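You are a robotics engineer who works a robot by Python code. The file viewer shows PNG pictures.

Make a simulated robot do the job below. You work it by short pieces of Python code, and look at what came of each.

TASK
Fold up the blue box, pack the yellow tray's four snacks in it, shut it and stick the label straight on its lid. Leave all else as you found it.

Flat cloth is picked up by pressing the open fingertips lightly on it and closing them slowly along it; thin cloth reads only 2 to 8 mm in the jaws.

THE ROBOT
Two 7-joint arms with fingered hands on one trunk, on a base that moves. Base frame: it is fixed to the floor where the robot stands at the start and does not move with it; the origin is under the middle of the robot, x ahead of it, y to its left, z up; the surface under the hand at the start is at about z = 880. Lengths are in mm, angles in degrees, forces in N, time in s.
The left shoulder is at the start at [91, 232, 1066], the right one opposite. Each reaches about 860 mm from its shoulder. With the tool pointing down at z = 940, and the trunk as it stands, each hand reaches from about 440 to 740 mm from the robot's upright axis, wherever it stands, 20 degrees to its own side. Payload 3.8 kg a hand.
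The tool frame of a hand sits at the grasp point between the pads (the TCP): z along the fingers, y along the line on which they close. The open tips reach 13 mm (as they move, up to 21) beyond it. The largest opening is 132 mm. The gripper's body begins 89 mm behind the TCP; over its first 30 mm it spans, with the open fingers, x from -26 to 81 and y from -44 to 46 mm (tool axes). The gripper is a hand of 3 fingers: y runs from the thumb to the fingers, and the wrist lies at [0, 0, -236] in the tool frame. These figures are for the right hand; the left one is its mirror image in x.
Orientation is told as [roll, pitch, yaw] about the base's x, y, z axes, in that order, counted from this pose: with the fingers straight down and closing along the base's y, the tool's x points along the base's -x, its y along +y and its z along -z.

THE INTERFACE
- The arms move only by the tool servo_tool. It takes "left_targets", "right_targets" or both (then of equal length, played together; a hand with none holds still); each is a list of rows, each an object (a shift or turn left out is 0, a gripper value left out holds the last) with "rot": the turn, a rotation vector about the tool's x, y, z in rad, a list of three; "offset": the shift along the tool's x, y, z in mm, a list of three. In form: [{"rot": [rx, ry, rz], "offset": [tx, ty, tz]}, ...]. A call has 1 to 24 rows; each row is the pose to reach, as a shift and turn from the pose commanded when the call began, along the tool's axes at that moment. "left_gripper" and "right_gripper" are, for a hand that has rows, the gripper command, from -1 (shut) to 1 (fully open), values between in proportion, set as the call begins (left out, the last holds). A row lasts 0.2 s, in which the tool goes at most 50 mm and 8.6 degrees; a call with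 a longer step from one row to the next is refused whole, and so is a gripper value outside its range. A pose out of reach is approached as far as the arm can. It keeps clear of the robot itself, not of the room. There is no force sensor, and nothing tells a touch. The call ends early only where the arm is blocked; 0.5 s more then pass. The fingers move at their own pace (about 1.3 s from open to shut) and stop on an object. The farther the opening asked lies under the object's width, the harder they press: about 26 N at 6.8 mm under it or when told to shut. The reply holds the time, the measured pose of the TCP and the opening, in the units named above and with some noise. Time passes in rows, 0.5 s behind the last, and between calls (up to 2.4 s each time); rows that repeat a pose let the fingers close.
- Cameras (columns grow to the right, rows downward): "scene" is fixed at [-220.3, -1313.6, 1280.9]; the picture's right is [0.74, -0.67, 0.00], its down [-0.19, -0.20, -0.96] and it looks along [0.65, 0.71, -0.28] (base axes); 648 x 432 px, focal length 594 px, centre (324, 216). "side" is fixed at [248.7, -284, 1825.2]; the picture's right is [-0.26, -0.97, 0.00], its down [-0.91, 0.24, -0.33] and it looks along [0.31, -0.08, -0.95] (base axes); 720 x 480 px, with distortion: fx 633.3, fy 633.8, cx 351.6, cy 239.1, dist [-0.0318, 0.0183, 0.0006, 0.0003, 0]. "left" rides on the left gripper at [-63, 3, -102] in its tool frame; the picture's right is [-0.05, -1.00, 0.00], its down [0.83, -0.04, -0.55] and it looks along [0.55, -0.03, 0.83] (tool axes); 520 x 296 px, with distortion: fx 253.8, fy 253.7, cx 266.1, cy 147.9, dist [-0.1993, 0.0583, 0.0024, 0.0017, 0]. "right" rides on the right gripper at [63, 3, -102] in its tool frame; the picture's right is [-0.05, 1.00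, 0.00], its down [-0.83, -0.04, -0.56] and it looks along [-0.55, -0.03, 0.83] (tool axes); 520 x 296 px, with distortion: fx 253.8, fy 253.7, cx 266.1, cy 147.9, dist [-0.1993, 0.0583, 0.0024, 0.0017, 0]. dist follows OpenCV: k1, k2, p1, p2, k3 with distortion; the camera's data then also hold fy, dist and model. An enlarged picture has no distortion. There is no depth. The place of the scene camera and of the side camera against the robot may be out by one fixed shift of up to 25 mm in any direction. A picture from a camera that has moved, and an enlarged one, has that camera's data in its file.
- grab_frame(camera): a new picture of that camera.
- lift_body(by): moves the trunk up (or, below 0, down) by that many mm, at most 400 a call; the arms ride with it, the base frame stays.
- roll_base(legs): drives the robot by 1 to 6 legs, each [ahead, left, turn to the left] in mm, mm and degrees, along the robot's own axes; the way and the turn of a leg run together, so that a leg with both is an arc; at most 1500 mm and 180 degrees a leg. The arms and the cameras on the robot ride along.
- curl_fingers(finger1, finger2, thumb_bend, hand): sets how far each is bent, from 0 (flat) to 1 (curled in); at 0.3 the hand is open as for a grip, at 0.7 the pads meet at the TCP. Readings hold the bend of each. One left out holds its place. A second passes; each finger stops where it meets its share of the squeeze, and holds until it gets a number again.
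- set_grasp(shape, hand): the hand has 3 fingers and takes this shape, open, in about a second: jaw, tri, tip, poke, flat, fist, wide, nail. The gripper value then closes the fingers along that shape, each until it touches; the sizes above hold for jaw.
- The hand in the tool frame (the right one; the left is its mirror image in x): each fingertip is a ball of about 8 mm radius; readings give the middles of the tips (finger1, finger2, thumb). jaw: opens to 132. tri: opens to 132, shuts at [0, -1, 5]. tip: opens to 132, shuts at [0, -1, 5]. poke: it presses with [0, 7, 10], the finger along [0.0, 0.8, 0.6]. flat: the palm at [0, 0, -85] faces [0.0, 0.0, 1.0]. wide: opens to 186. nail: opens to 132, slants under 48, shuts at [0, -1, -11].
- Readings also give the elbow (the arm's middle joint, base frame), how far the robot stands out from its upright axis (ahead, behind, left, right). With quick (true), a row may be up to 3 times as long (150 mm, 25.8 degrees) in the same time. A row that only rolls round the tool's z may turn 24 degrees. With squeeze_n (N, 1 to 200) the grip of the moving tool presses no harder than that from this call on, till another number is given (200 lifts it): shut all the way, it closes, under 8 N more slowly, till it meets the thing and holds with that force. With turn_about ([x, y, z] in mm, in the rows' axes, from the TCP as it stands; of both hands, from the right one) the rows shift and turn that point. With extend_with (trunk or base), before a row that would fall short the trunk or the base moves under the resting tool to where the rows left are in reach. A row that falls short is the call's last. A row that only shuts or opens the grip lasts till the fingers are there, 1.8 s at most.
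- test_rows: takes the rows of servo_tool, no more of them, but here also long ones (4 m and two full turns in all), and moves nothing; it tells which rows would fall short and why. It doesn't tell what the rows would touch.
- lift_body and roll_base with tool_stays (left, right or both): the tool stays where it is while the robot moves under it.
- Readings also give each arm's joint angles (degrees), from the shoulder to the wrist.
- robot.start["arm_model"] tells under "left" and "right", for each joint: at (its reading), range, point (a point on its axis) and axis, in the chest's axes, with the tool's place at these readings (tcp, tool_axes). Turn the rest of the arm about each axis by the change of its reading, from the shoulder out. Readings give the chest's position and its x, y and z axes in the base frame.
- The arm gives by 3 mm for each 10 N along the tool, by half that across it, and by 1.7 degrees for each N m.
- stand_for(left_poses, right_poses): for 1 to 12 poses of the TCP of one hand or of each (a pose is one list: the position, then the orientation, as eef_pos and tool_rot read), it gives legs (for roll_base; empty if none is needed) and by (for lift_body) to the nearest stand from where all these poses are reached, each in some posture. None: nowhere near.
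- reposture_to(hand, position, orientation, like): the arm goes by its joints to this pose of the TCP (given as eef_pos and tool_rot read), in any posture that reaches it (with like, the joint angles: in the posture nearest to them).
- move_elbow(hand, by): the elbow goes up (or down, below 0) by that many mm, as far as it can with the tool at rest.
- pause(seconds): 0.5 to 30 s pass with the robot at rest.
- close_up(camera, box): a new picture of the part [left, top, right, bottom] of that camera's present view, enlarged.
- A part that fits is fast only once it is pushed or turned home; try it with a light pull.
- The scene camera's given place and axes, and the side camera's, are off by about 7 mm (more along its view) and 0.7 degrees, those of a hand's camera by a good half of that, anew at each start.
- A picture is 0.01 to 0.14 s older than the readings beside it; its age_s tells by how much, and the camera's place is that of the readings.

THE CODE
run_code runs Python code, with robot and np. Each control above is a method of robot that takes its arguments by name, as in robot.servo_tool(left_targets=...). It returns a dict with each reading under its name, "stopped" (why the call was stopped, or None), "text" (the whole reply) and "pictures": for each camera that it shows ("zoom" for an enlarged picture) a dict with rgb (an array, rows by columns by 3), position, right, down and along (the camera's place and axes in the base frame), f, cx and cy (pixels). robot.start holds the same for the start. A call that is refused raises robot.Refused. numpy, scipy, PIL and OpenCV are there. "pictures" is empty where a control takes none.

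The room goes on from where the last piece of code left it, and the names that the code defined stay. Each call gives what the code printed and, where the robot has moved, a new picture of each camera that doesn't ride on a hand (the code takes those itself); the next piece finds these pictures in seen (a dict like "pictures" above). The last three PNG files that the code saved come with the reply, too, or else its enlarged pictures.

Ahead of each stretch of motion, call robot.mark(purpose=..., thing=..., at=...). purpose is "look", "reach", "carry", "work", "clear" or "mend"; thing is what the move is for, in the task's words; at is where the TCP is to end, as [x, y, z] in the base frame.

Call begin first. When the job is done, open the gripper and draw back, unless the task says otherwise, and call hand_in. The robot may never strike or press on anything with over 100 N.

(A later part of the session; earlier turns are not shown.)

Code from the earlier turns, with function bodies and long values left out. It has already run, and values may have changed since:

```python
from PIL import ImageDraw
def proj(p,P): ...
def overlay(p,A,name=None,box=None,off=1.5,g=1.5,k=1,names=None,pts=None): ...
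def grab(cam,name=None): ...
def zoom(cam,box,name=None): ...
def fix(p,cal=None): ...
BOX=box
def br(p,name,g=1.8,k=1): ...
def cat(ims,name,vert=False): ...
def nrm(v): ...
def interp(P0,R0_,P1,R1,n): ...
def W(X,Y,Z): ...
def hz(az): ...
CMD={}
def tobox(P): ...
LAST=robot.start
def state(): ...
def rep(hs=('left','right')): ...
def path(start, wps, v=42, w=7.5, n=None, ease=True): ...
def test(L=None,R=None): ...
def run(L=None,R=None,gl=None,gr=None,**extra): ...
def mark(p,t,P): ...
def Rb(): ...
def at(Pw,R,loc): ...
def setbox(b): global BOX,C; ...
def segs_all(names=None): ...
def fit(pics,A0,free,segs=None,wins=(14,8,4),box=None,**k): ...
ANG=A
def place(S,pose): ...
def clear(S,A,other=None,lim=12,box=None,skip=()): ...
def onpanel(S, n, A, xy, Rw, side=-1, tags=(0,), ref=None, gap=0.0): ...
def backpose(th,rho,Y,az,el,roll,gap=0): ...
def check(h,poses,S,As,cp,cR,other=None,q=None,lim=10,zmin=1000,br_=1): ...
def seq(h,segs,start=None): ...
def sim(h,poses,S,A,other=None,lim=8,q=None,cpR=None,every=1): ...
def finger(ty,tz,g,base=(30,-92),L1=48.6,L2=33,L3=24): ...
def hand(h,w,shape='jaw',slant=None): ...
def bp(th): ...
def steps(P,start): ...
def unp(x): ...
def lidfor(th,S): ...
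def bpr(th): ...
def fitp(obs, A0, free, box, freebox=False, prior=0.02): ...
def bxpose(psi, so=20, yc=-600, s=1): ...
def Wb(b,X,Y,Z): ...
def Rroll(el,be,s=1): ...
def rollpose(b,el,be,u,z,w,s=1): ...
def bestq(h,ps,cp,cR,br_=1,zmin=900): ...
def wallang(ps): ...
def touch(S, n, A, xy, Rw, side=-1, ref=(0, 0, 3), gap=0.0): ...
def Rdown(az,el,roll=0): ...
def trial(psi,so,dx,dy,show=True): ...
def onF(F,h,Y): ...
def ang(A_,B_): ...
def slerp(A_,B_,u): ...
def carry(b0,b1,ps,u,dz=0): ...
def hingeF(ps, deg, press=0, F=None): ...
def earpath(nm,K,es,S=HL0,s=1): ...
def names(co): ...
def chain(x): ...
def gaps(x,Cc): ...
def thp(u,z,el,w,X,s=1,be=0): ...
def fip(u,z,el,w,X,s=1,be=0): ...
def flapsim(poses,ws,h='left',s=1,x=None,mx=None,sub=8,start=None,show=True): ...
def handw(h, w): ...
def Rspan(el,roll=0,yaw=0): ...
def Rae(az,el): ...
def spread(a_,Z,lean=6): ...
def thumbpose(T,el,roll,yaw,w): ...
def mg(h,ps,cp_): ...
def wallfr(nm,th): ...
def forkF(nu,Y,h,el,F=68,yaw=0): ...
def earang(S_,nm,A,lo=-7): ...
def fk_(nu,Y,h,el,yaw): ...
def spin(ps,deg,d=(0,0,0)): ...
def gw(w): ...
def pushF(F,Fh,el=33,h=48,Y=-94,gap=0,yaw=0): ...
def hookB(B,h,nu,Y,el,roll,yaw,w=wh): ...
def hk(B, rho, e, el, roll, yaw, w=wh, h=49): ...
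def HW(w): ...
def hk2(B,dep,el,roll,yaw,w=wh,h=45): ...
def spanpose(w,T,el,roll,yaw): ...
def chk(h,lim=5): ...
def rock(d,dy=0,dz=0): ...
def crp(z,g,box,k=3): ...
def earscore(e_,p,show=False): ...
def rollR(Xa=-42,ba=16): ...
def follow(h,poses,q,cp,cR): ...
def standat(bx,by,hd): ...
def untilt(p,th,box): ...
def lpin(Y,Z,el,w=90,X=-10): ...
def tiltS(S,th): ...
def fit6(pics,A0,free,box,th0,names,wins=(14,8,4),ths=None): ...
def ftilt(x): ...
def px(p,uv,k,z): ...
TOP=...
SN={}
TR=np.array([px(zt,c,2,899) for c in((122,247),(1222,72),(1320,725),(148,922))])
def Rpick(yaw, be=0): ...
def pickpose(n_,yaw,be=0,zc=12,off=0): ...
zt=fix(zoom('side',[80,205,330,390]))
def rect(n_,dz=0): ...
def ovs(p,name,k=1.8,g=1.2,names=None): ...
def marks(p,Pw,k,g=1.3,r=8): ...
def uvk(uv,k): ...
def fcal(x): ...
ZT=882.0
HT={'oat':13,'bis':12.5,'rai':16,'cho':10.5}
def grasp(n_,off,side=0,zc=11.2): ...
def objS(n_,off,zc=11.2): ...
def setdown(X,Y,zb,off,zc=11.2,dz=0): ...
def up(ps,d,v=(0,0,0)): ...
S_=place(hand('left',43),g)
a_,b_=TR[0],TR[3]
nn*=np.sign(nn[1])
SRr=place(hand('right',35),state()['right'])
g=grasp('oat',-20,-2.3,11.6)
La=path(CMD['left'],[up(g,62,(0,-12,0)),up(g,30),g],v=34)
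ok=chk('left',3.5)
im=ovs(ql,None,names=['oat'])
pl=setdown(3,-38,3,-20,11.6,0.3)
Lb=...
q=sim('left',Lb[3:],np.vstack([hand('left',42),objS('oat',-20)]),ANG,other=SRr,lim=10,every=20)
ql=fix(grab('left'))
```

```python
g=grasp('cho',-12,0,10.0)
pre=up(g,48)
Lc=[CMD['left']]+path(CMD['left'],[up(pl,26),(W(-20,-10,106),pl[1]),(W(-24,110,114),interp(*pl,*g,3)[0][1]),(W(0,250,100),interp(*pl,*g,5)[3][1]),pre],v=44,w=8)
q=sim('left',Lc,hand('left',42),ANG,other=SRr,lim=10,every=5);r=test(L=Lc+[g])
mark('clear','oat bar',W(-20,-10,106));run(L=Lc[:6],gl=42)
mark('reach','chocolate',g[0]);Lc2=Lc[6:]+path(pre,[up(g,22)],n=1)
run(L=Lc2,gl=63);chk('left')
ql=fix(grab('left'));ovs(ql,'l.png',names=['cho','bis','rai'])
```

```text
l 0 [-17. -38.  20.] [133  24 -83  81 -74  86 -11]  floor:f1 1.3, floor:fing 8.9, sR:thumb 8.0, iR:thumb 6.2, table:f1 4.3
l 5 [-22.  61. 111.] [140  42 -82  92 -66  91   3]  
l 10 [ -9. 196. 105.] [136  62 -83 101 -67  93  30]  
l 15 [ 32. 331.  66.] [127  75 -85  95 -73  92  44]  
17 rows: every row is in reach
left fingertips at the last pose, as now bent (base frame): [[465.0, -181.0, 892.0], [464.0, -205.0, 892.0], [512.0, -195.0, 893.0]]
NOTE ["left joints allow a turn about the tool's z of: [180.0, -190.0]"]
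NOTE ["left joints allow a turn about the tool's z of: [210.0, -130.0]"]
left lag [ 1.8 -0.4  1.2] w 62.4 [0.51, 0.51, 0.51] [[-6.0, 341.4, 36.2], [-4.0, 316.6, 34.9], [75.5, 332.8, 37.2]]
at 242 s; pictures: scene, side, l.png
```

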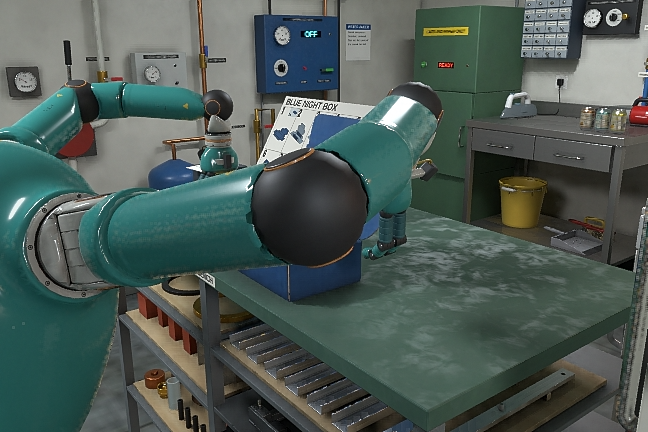

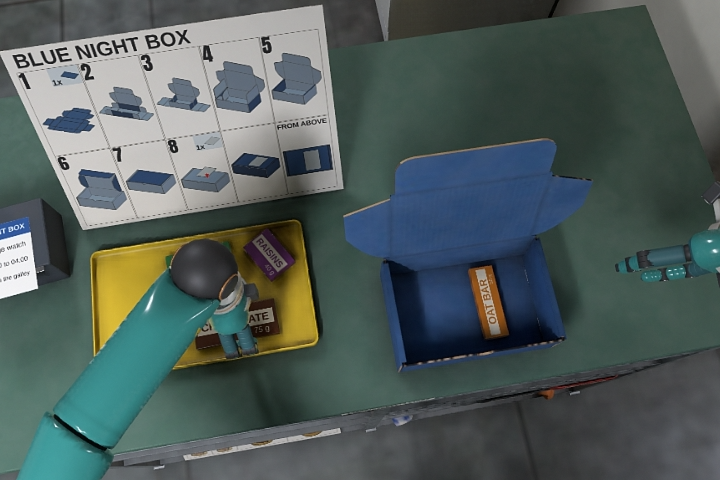

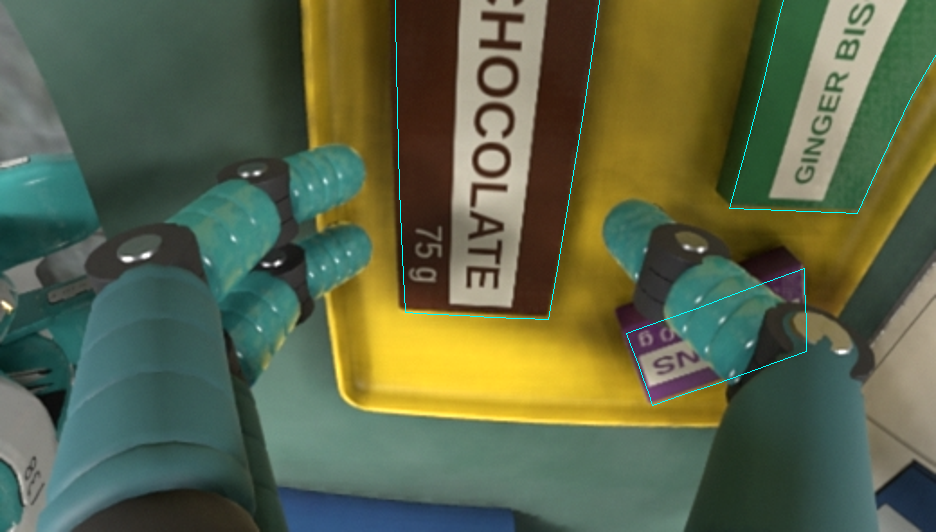

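```python
mark('reach','chocolate',g[0]);run(L=path(CMD['left'],[g],n=2,ease=False));chk('left');z0=state()['left'][0][2]-ZT-5
run(L=[g],gl=0,squeeze_n=14);S_=rep(('left',));zc=S_['left'][0][2]-ZT-5;print('tip heights',z0,zc)
zs=fix(zoom('side',[330,130,690,420]));b13,A13=fit([zs],ANG,['B','lid'],segs=segs_all(['floor','B','lid','tuck','dL','dR','iR']),wins=(8,5,3),box=BOX);setbox(b13)
pl=setdown(3,30,3,-12,zc,-0.8)
Lb=path(CMD['left'],[up(g,36),(W(-8,250,98),interp(*g,*pl,5)[0][1]),(W(-14,110,114),interp(*g,*pl,4)[2][1]),(W(-10,30,108),pl[1]),up(pl,35),pl],v=42,w=8)
q=sim('left',Lb[2:],np.vstack([hand('left',60),objS('cho',-12,zc)]),ANG,other=SRr,lim=12,every=20);r=test(L=Lb)
ql=fix(grab('left'));ovs(ql,'l.png',names=['cho'])
```

```text
NOTE ["left joints allow a turn about the tool's z of: [210.0, -130.0]"]
left lag [1.3 0.4 1.8] w 62.3 [0.51, 0.51, 0.51] [[-6.5, 342.2, 14.7], [-4.7, 317.7, 15.1], [75.0, 333.5, 15.9]]
NOTE ["left joints allow a turn about the tool's z of: [210.0, -130.0]"]
t 243.9 stopped None base [-49.1, -434.8, -0.4] chest [-8.7, -435.0, 1056.3]
left tcp [ 489.2 -192.7  898.1] rpy [ 0.2 -0.1 86.5] lag [1.4 1.4 1.1] rotlag [ 0.1  0.2 -0.1] w 51.1 jaw [0.54, 0.54, 0.55]
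   q [129.  75. -95.  97. -73.  83.  44.] elbow [268.4, 6.8, 1163.2] tips [[-11.6, 34.0, 5.2], [12.6, 33.7, 5.5], [0.8, -33.9, 4.8]] 
   tips in box [[-1.0, 342.6, 14.0], [0.4, 318.4, 13.7], [67.4, 333.3, 14.2]]
tip heights 11.799999999999955 11.100000000000023
['B', 'lid'] [127] [ 420.5 -519.8   -6.1   86.3  -11.3] rms 0.42
l 0 [  6. 277.  83.] [133  72 -87 101 -69  91  42]  
l 12 [-9. 30. 39.] [134  36 -84  90 -72  86 -14]  B:body 8.8
l 13 [-9. 30. 18.] [132  35 -85  91 -74  84 -13]  floor:f1 -0.0, floor:body -0.8, B:body 7.5, table:f1 3.0, table:body 2.2
16 rows: every row is in reach
left fingertips at the last pose, as now bent (base frame): [[431.0, -457.0, 892.0], [407.0, -454.0, 892.0], [412.0, -523.0, 893.0]]
at 244 s; pictures: scene, side, l.png
```

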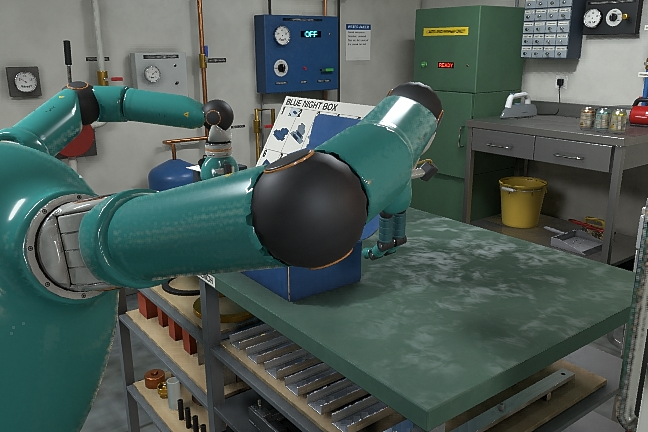

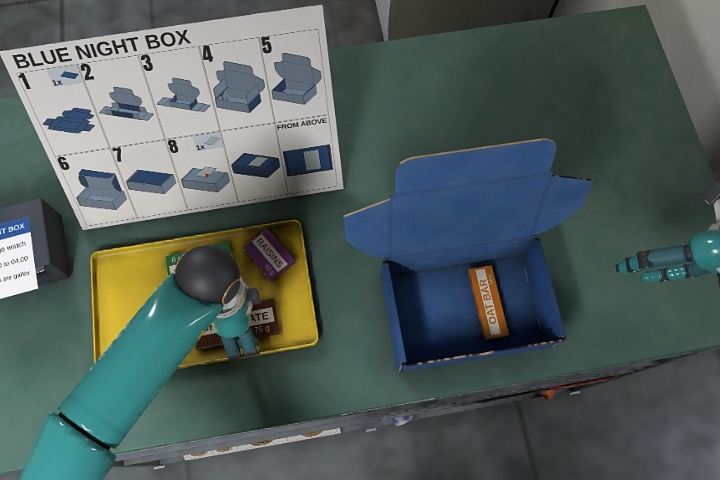

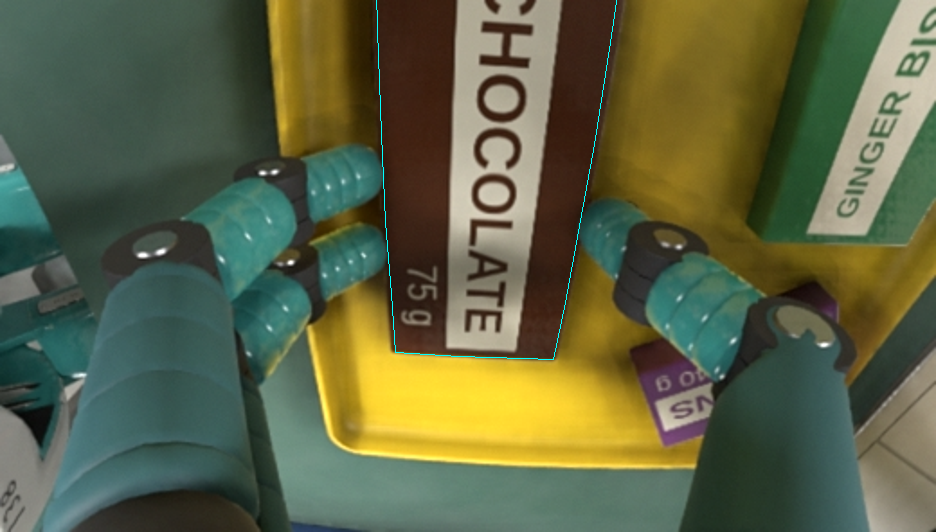

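```python
pl=setdown(3,34,3,-11,zc,-0.8)
Lb=path(CMD['left'],[up(g,36),(W(-8,250,98),interp(*g,*pl,5)[0][1]),(W(-14,110,114),interp(*g,*pl,4)[2][1]),(W(-10,34,108),pl[1]),up(pl,35),pl],v=42,w=8)
mark('carry','chocolate',pl[0]);run(L=Lb[:5]);chk('left');ql=fix(grab('left'));im=br(ql,None,1.3,1.6)
if LAST['left_grip_width']>47: run(L=Lb[5:]);rep(('left',))
ql=fix(grab('left'));cat([im,overlay(ql,ANG,None,off=0,k=1.6,g=1.6)],'l.png',vert=True)
```

```text
NOTE ["left joints allow a turn about the tool's z of: [210.0, -150.0]"]
left lag [ 1.4 -0.7 -1.5] w 49.3 [0.55, 0.55, 0.55] [[-32.7, 248.9, 94.8], [-42.8, 227.3, 94.3], [21.9, 210.1, 94.6]]
NOTE ["left joints allow a turn about the tool's z of: [160.0, -220.0]"]
t 248.0 stopped None base [-49.1, -434.8, -0.4] chest [-8.7, -435.3, 1056.6]
left tcp [ 415.4 -482.6  897.2] rpy [ 0.4 -0.1 -6. ] lag [-0.8  2.5 -0.1] rotlag [ 0.4 -0.1  0.1] w 0.3 jaw [0.72, 0.72, 0.7]
   q [131.  36. -84.  92. -75.  85. -13.] elbow [350.8, -191.7, 1152.4] tips [[-12.3, 3.1, 4.9], [12.1, 2.4, 4.0], [-0.4, -2.6, 2.7]] 
   tips in box [[3.3, 39.6, 13.3], [-21.1, 38.8, 14.2], [-8.6, 33.8, 15.5]]
at 248 s; pictures: scene, side, l.png
```

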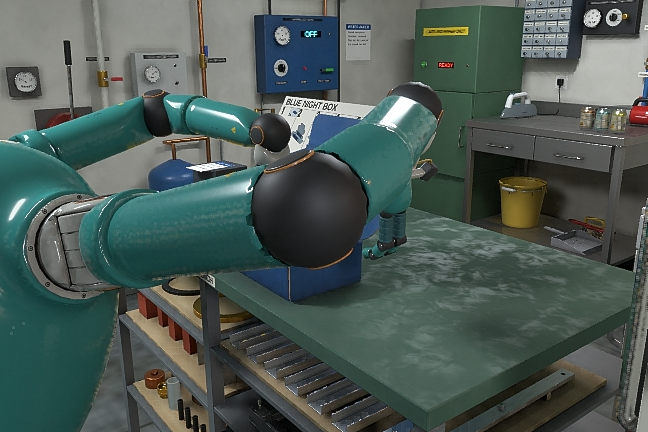

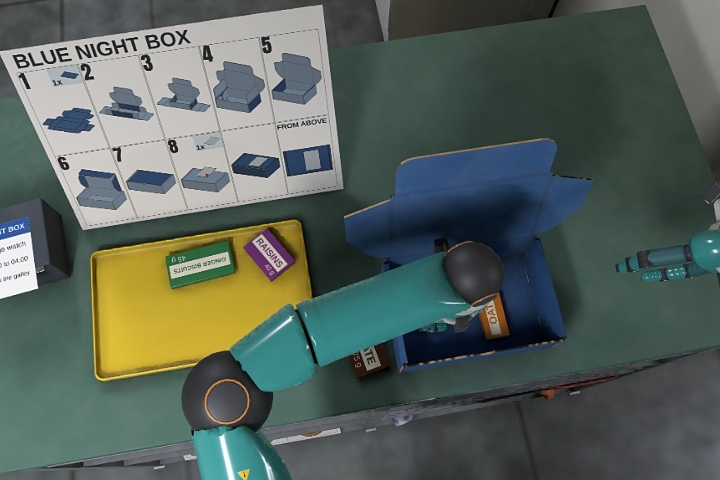

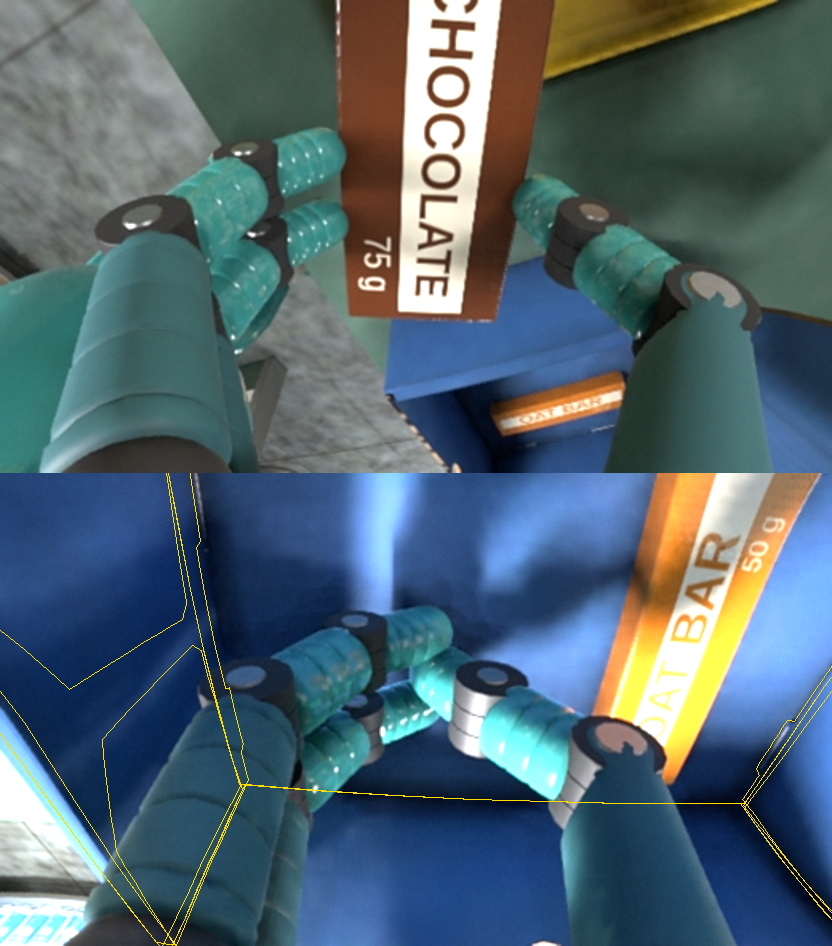

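```python
zz=fix(zoom('side',[310,290,430,390]));br(zz,'t1.png',1.6,1.8)
zs=fix(zoom('side',[330,130,690,420]));b13,A13=fit([zs],ANG,['B','lid'],segs=segs_all(['floor','B','lid','tuck','dL','dR','iR']),wins=(8,5,3),box=BOX)
ovs(fix(zoom('side',[80,205,330,390])),'t2.png',k=1.4,names=['bis','rai'])
```

```text
['B', 'lid'] [126] [ 419.8 -520.8   -5.8   86.1  -11.2] rms 0.42
at 251 s; pictures: t1.png, t2.png
```

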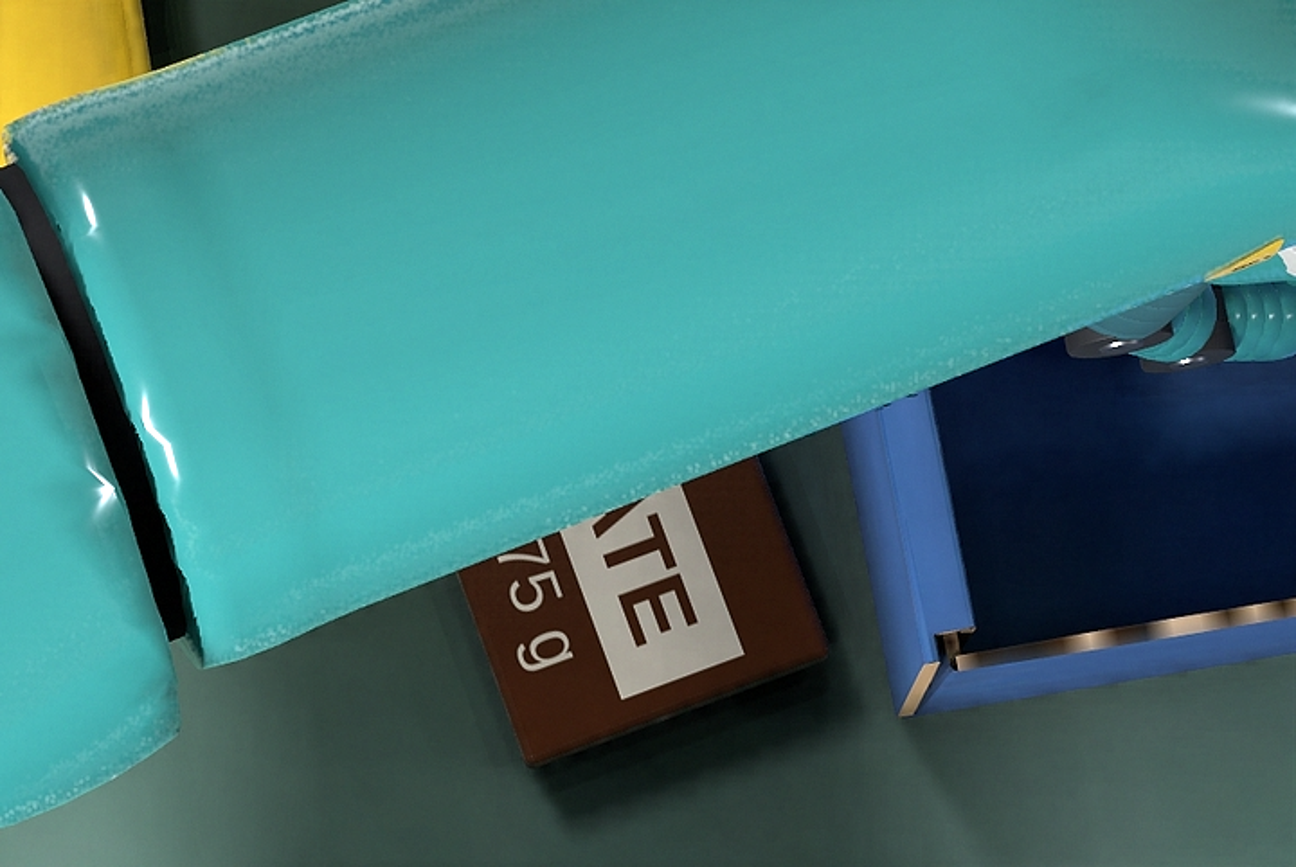

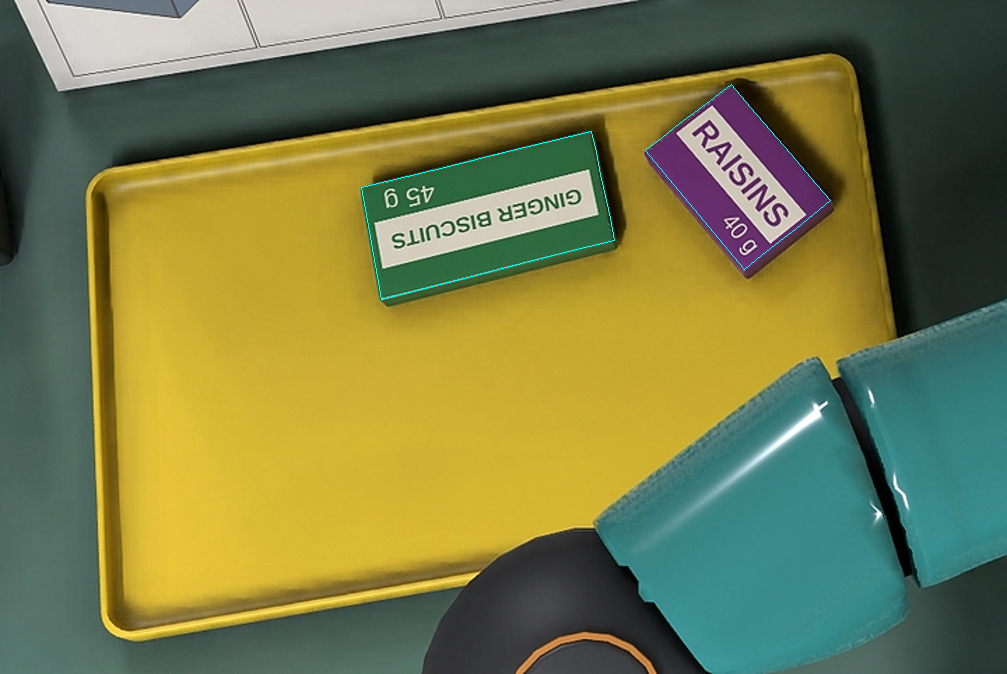

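```python
setbox(b13)
zc_=889.8
A_,B_=px(zz,(527,760),1.8,zc_),px(zz,(826,647),1.8,zc_);D_=px(zz,(757,462),1.8,zc_);E_=px(zz,(458,574),1.8,zc_)
u_=nrm((D_-B_)+(E_-A_));cc=(A_+B_)/2+u_*62.1;azc=np.degrees(np.arctan2(u_[1],u_[0]));print(A_,B_,np.linalg.norm(A_-B_),cc,azc,tobox(cc))
SN['cho']['c']=cc;SN['cho']['az']=azc
ze=fix(zoom('side',[270,360,430,460]))
I=br(ze,None,1.8,1.6);d=ImageDraw.Draw(I)
for dx,col in((0,(255,0,0)),(10,(255,255,0))):
    ys=np.linspace(-450,-200,6);d.line([tuple(x) for x in (proj(ze,np.c_[294+dx+0.1*(ys+580),ys,ys*0+880])+.5)*1.6-.5],fill=col)
I.save('t1.png')
```

```text
[ 364.9 -335.1  889.8] [ 369.8 -388.8  889.8] 53.9369723720705 [ 429.2 -356.6  889.8] 4.956082304739616 [ -7.3 164.3  10.8]
at 253 s; pictures: t1.png
```

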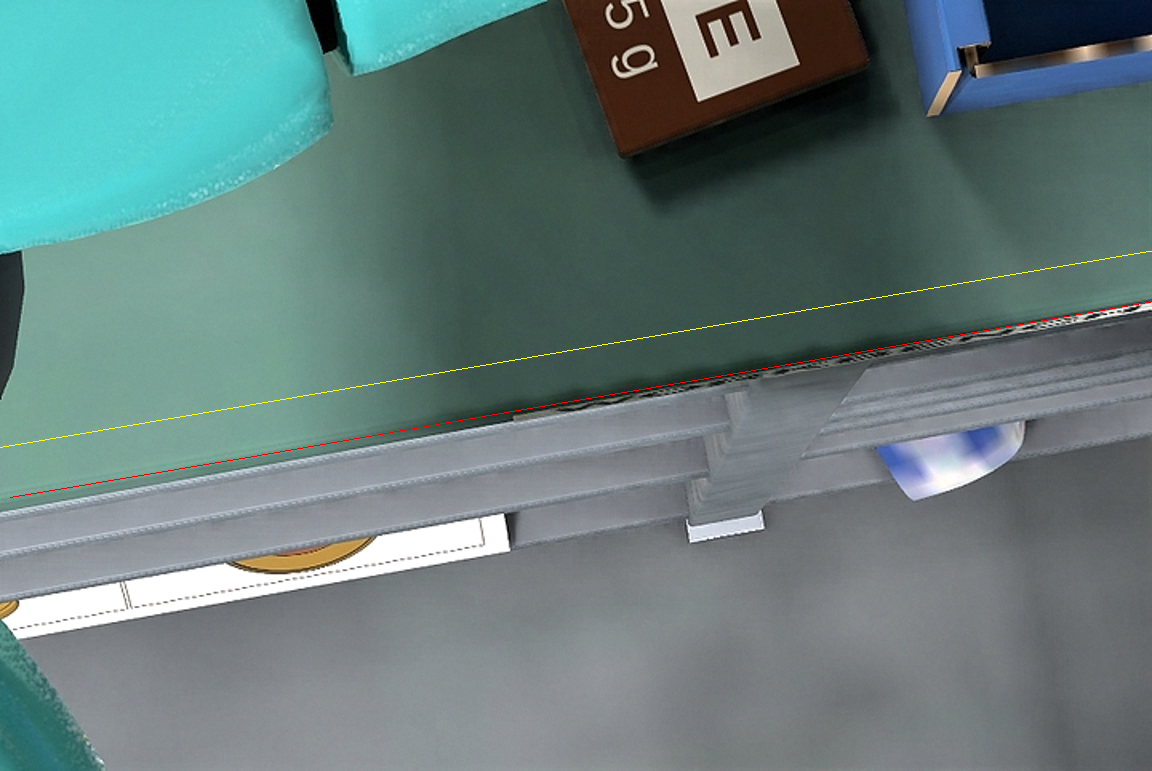

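```python
Rd=Rpick(38);p0=cc+hz(azc)*(-2)+hz(azc+90)*4;p0[2]=901.5
tgt=np.array([335.5,-346,0]);dv=np.r_[(tgt-cc)[:2],0]
d0=(p0,Rd);d1=(p0+dv,Rd)
La=path(CMD['left'],[up(CMD['left'],92),(W(-14,115,108),interp(*CMD['left'],*d0,2)[0][1]),up(d0,70,(0,4,0)),up(d0,16)],v=40,w=8)+path(up(d0,16),[d0],n=2,ease=False)
Lb=path(d0,[d1],v=18)
q=sim('left',La+Lb,hand('left',0),ANG,other=SRr,lim=12,every=30);r=test(L=La+Lb)
mark('mend','chocolate',d1[0]);run(L=La);chk('left');lag=state()['left'][0][2]-CMD['left'][0][2]
ql=fix(grab('left'));im=ovs(ql,None,k=1.6,names=['cho'])
if 1.5<lag<8: run(L=Lb);chk('left')
ql=fix(grab('left'));SN['cho']['c']=cc+dv;cat([im,ovs(ql,None,k=1.6,names=['cho'])],'l.png',vert=True)
```

```text
l 0 [-7. 35. 37.] [133  36 -83  90 -73  87 -14]  
l 11 [-10. 168.  30.] [129  58 -84 105 -74  86  23]  oL:thumb 11.5
l 12 [-10. 168.  22.] [128  58 -84 106 -75  85  23]  oL:thumb 11.4, table:f1 6.4
l 13 [-18. 168.  22.] [128  58 -84 108 -75  85  24]  oL:thumb 11.5, table:f1 6.4
l 14 [-34. 168.  22.] [127  59 -83 111 -75  85  27]  oL:thumb 11.7, table:f1 6.4
l 15 [-49. 168.  22.] [127  61 -83 115 -75  85  29]  oL:thumb 11.8, table:f1 6.4
l 16 [-65. 168.  22.] [127  61 -82 118 -75  85  32]  table:f1 6.4
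l 17 [-81. 169.  22.] [127  62 -81 121 -74  85  34]  table:f1 6.4
l 18 [-96. 169.  22.] [127  63 -80 125 -74  84  37]  table:f1 6.4
l 19 [-104.  169.   22.] [127  63 -80 126 -74  84  38]  table:f1 6.4
20 rows: every row is in reach
left fingertips at the last pose, as now bent (base frame): [[341.0, -333.0, 897.0], [322.0, -347.0, 898.0], [335.0, -345.0, 899.0]]
NOTE ["left joints allow a turn about the tool's z of: [190.0, -180.0]"]
left lag [1.5 0.5 0.8] w 0.3 [0.72, 0.72, 0.7] [[-1.8, 179.2, 18.4], [-19.7, 162.9, 19.4], [-6.4, 166.9, 20.6]]
at 259 s; pictures: scene, side, l.png
```

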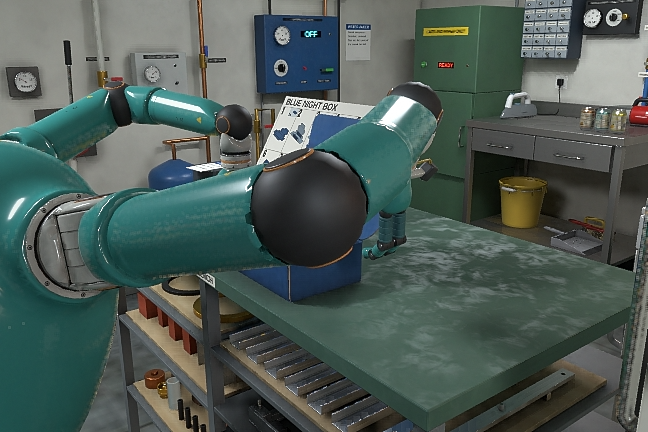

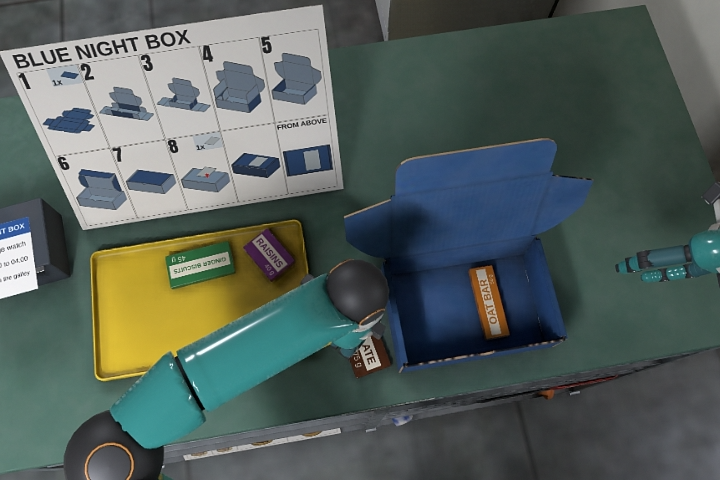

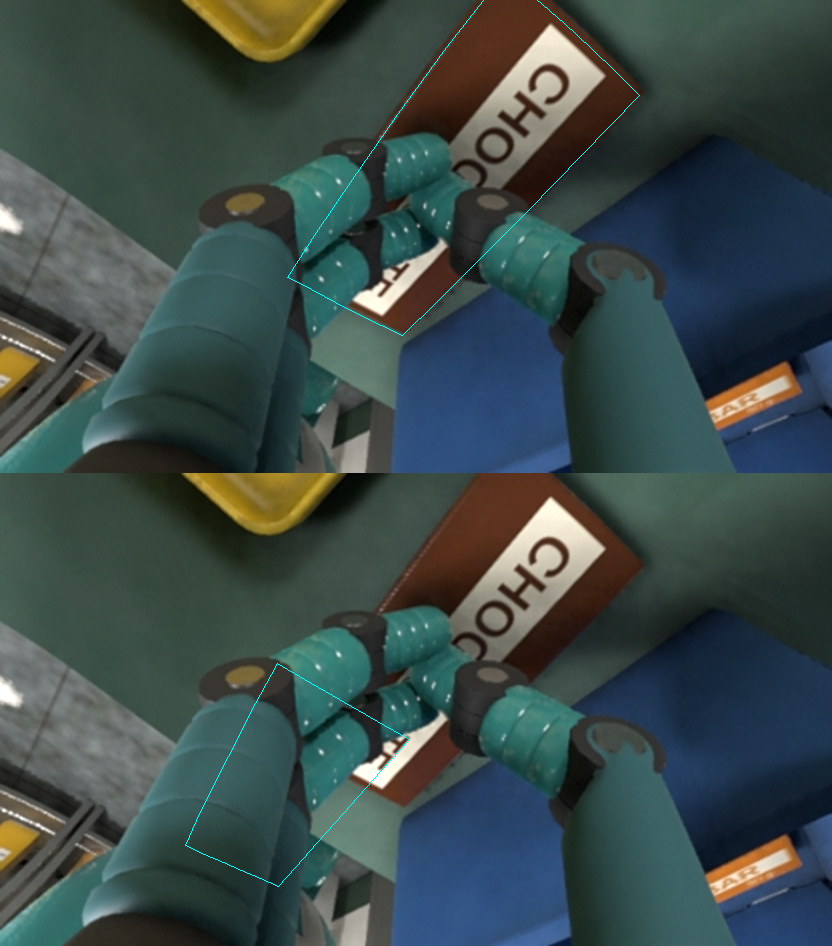

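```python
d0=up(d0,-4);d1=up(d1,-4)
mark('mend','chocolate',d1[0]);run(L=[d0]);chk('left');lag=state()['left'][0][2]-CMD['left'][0][2];print(state()['left_w'])
if 2.2<lag<8: run(L=path(d0,[d1],v=18));chk('left')
ql=fix(grab('left'));ovs(ql,'l.png',k=1.8,names=['cho'])
zz=fix(zoom('side',[300,330,440,450]));ovs(zz,'t1.png',k=1.5,g=1.6,names=['cho'])
```

```text
NOTE ["left joints allow a turn about the tool's z of: [190.0, -180.0]"]
left lag [1.5 0.4 4.6] w 0.3 [0.72, 0.72, 0.7] [[-1.8, 179.2, 18.3], [-19.7, 162.8, 19.1], [-6.4, 166.8, 20.4]]
[[ 436.2 -342.4  897.3]
 [ 416.8 -356.8  898.1]
 [ 430.3 -354.2  899.4]]
NOTE ["left joints allow a turn about the tool's z of: [210.0, -140.0]"]
left lag [0.4 1.1 1.7] w 0.3 [0.72, 0.72, 0.7] [[-97.0, 180.3, 15.4], [-114.4, 163.4, 16.7], [-101.9, 168.4, 17.5]]
at 262 s; pictures: scene, side, l.png, t1.png
```

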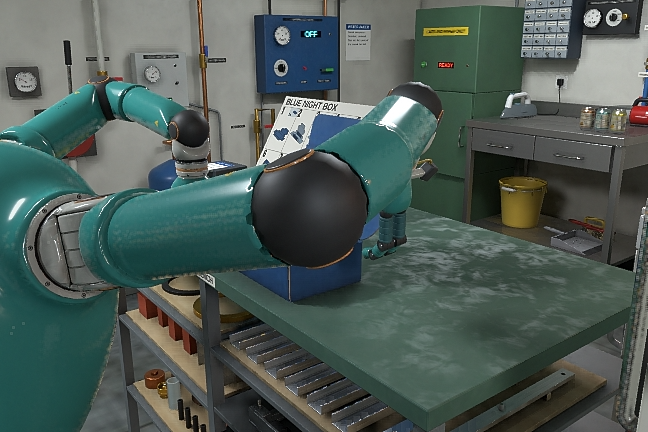

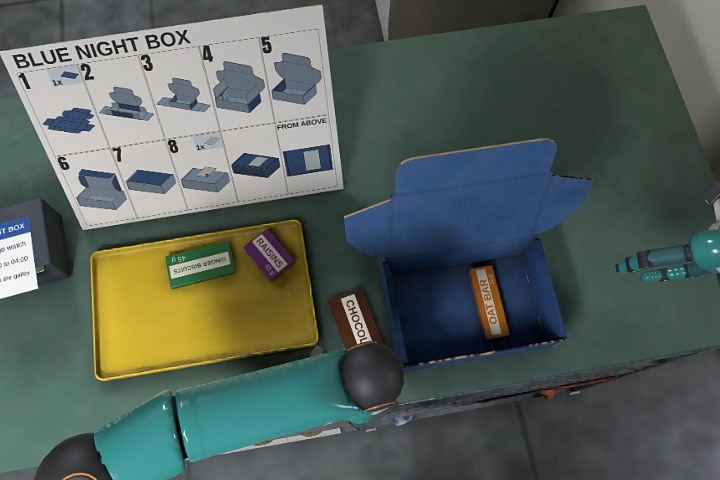

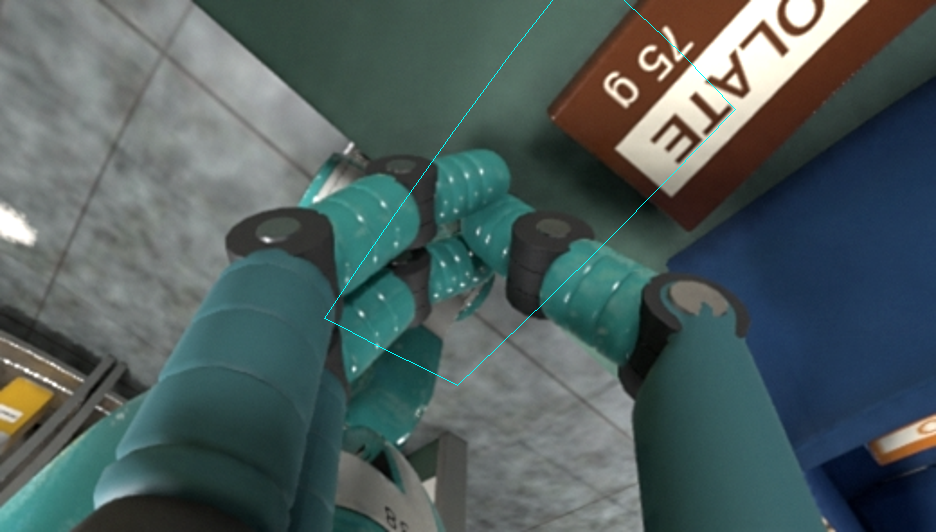

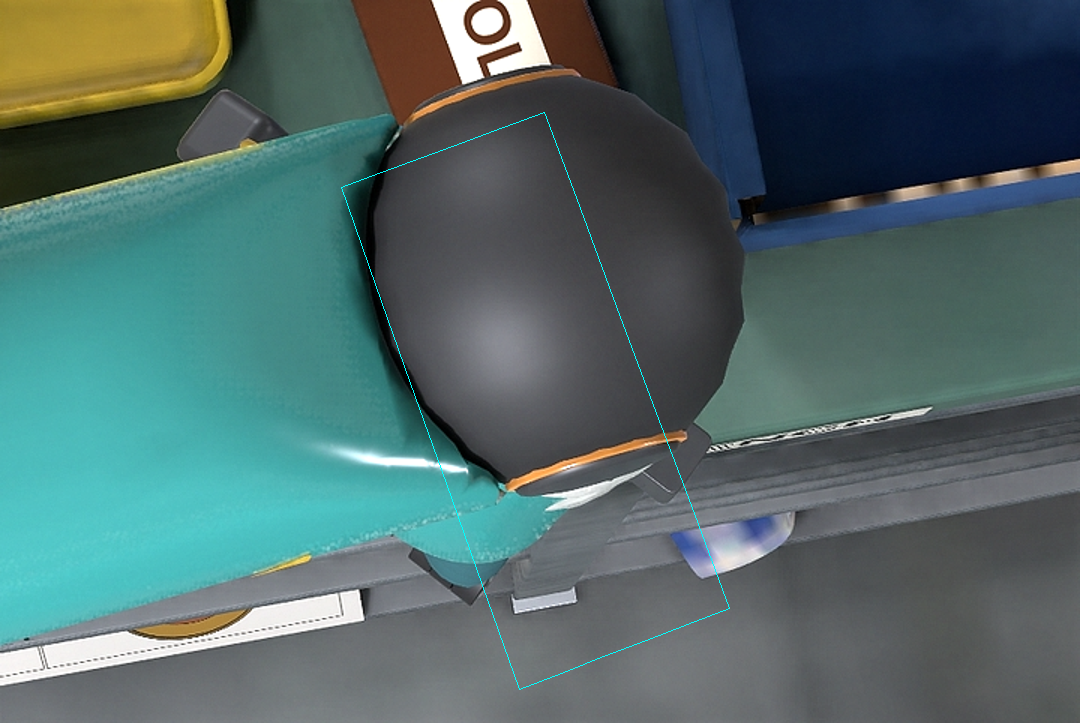

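```python
SN['cho']['c']=cc
zz=fix(zoom('side',[300,270,420,370]));ovs(zz,'t1.png',k=1.5,g=1.6,names=['cho']);ovs(ql,'l.png',k=1.6,names=['cho'])
gl_=(np.r_[cc[:2],892.5],Rpick(azc+90))
La=path(CMD['left'],[(np.array([375,-345,935.]),interp(*CMD['left'],*gl_,2)[0][1]),up(gl_,32),gl_],v=30,w=8)
q=sim('left',La,[hand('left',min(132,25*(i+1))) for i in range(len(La))],ANG,other=SRr,lim=12,every=3);r=test(L=La)
```

```text
l 0 [-99. 169.  23.] [130  64 -83 125 -73  83  40]  eFL:thumb 11.0, oL:thumb 8.5, sL:thumb 10.0, table:f1 7.4
l 1 [-88. 169.  33.] [129  63 -82 123 -73  84  46]  oL:thumb 11.8
l 3 [-67. 170.  52.] [131  63 -81 117 -71  87  56]  
l 6 [-26. 166.  49.] [130  59 -83 108 -72  87  72]  
l 9 [ -7. 164.  13.] [127  57 -85 105 -76  84  80]  table:th 0.7, table:fing 6.0
10 rows: every row is in reach
left fingertips at the last pose, as now bent (base frame): [[426.0, -345.0, 888.0], [428.0, -369.0, 889.0], [433.0, -357.0, 890.0]]
at 265 s; pictures: scene, side, t1.png, l.png
```

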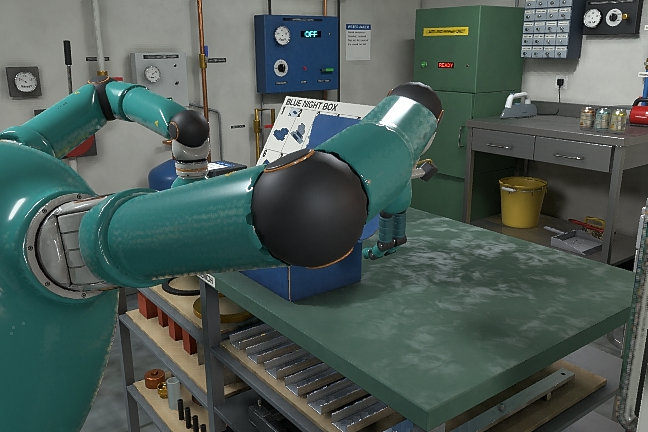

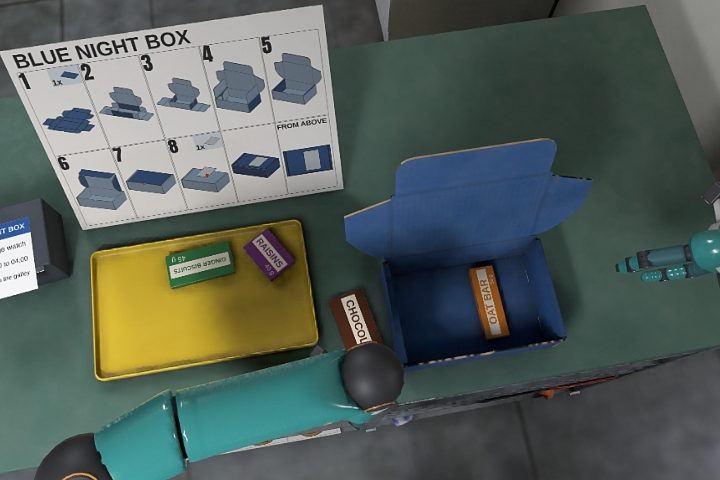

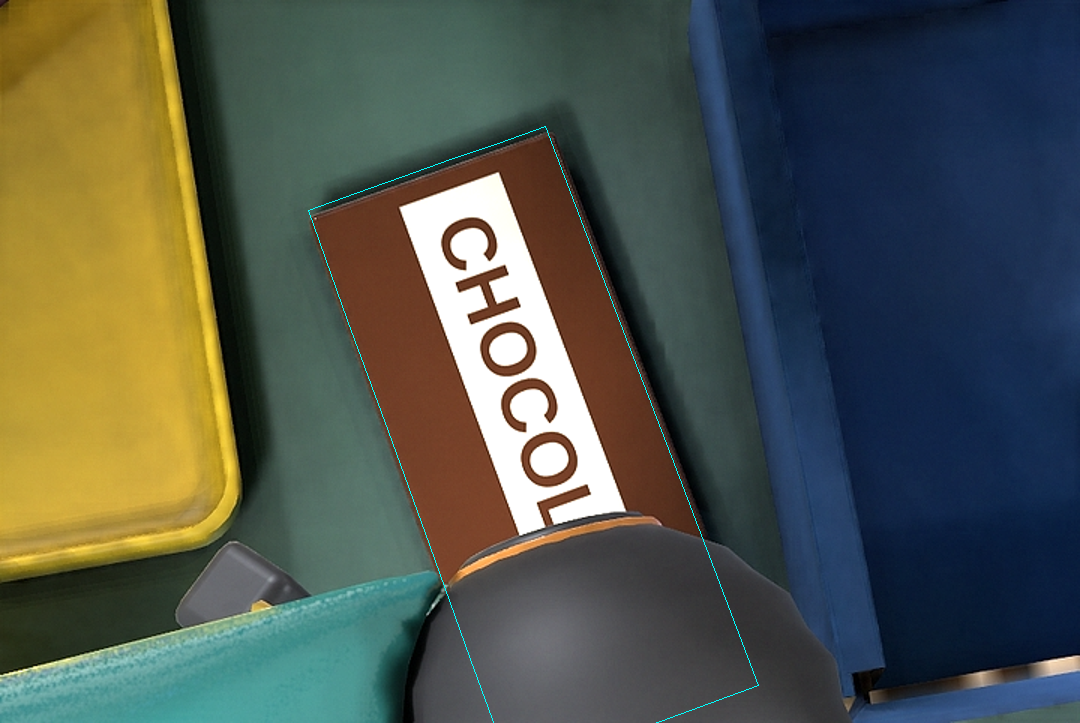

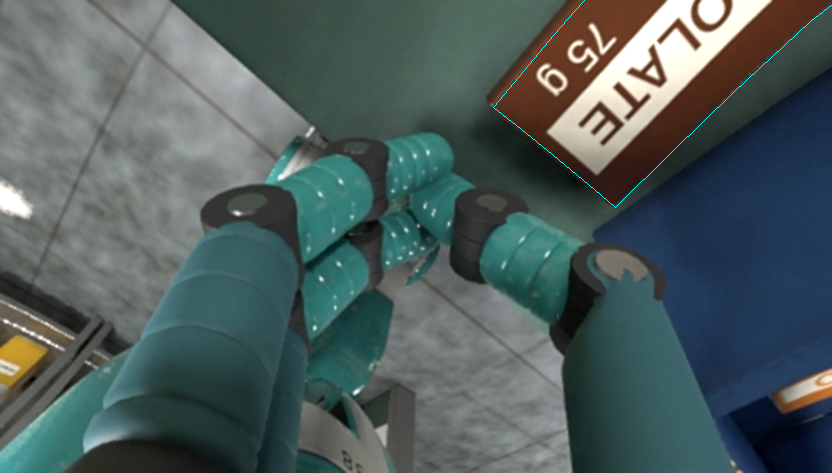

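```python
cc=cc-0.6*hz(azc);gl_=(np.r_[cc[:2],892.3],Rpick(azc+90))
La=path(CMD['left'],[(np.array([338,-320,922.]),Rpick(54)),(np.array([392,-335,936.]),Rpick(80)),up(gl_,30)],v=30,w=8.3,ease=False)
q=sim('left',La,[hand('left',min(132,21*(i+2.5))) for i in range(len(La))],ANG,other=SRr,lim=12,every=3)
mark('mend','chocolate',gl_[0]);run(L=La,gl=132);chk('left');S_=state();d_=S_['left'][0]-CMD['left'][0];tp=S_['left_tips'];print(tp)
e_=(S_['left_w'][:2].mean(0)+S_['left_w'][2])/2-cc;print('centre error',e_@hz(azc))
gl_=(gl_[0]-(e_@hz(azc))*hz(azc),gl_[1])
run(L=path(CMD['left'],[gl_],n=3,ease=False));chk('left');print(state()['left_w'])
ql=fix(grab('left'));SN['cho']['c']=cc;ovs(ql,'l.png',k=1.6,names=['cho'])
```

```text
l 0 [-103.  180.   31.] [130  66 -83 126 -72  83  44]  
l 3 [-67. 185.  52.] [130  65 -81 118 -71  87  61]  
l 6 [ -8. 164.  43.] [130  57 -84 104 -73  87  79]  
NOTE ["left joints allow a turn about the tool's z of: [250.0, -100.0]"]
left lag [ 2.4 -1.3 -0.4] w 131.6 [0.3, 0.3, 0.3] [[-79.3, 161.1, 37.9], [-74.7, 137.4, 37.7], [69.5, 178.0, 38.5]]
[[-12.2  72.9   5.3]
 [ 11.9  73.    5.5]
 [ -0.1 -76.4   4.1]]
centre error 3.9858507758692086
NOTE ["left joints allow a turn about the tool's z of: [250.0, -120.0]"]
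left lag [-0.4 -0.3  1.5] w 131.6 [0.3, 0.3, 0.29] [[-87.0, 160.6, 10.1], [-81.6, 137.4, 9.4], [62.8, 177.8, 10.6]]
[[ 349.5 -352.1  889.1]
 [ 352.6 -375.8  888.4]
 [ 500.3 -350.3  889.6]]
at 268 s; pictures: scene, side, l.png
```

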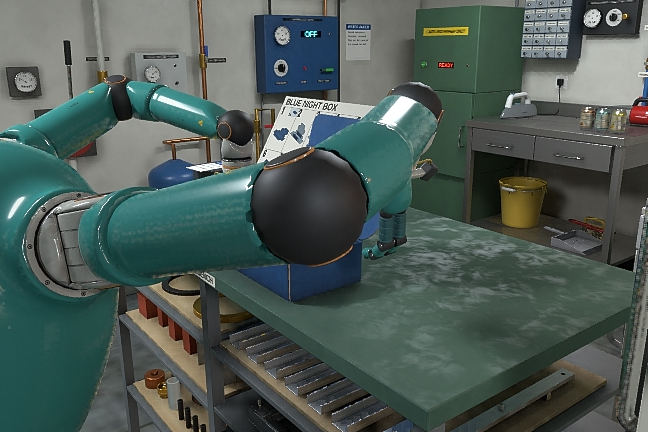

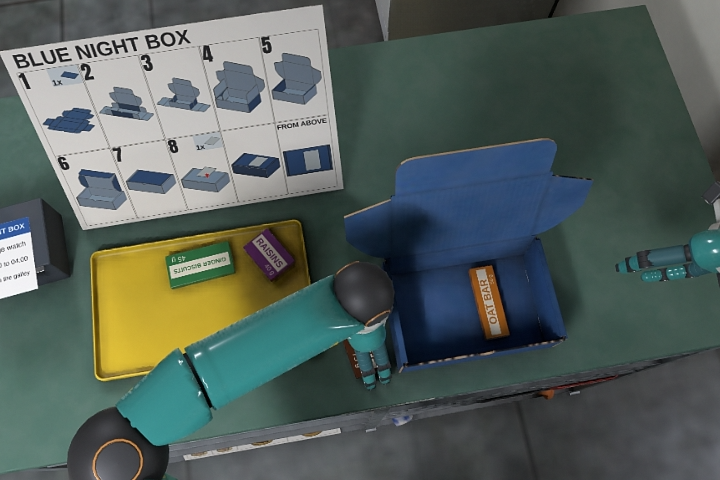

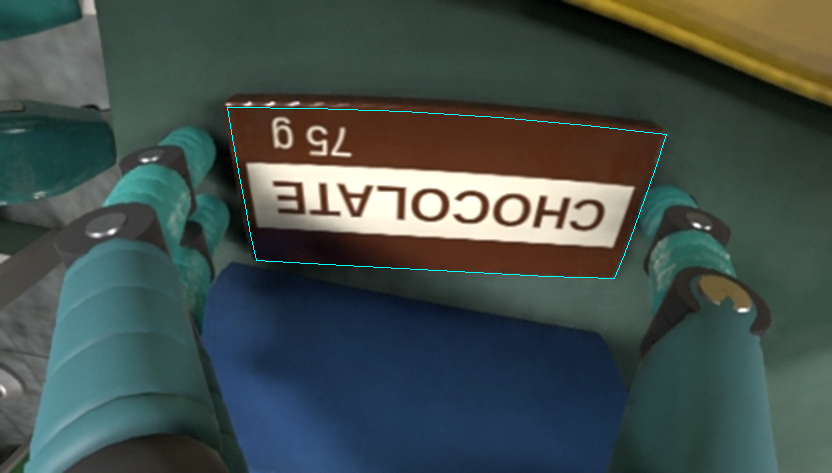

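```python
gl_=(gl_[0]+2.5*hz(azc)+[0,0,-0.7],gl_[1])
mark('mend','chocolate',[335,-346,893]);run(L=[gl_],gl=0,squeeze_n=10);chk('left');S_=state()
cb=(S_['left_w'][:2].mean(0)+S_['left_w'][2])/2;off_=(cb-CMD['left'][0])[:2];print(cb,off_)
ge=(np.r_[np.array([335.5,-346])-off_,gl_[0][2]+1.2],Rpick(85))
Lb=path(CMD['left'],[ge],v=24);print(clear(place(hand('left',124),Lb[2]),ANG,lim=12))
if 118<LAST['left_grip_width']<128: run(L=Lb);chk('left')
SN['cho']['c']=np.array([335.5,-346,890]);SN['cho']['az']=-5
ql=fix(grab('left'));I=ovs(ql,None,k=1.8,names=['cho']);d=ImageDraw.Draw(I);ys=np.linspace(-420,-290,8);d.line([tuple(x) for x in (proj(ql,np.c_[294+0.1*(ys+580),ys,ys*0+879.5])+.5)*1.8-.5],fill=(255,0,0));I.save('l.png')
```

```text
NOTE ["left joints allow a turn about the tool's z of: [250.0, -120.0]"]
left lag [ 0.5  0.9 -0.1] w 120.7 [0.33, 0.34, 0.33] [[-78.8, 163.3, 7.8], [-73.2, 140.0, 8.1], [60.3, 178.4, 7.9]]
[ 428.7 -355.8  886.9] [1.6 0.9]
table:th 0.5, table:thumb 5.9
NOTE ["left joints allow a turn about the tool's z of: [260.0, -90.0]"]
left lag [-0.3 -0.1  0.3] w 120.0 [0.34, 0.34, 0.33] [[-170.8, 175.3, 7.7], [-170.4, 151.6, 9.4], [-33.5, 165.6, 9.9]]
at 270 s; pictures: scene, side, l.png
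```

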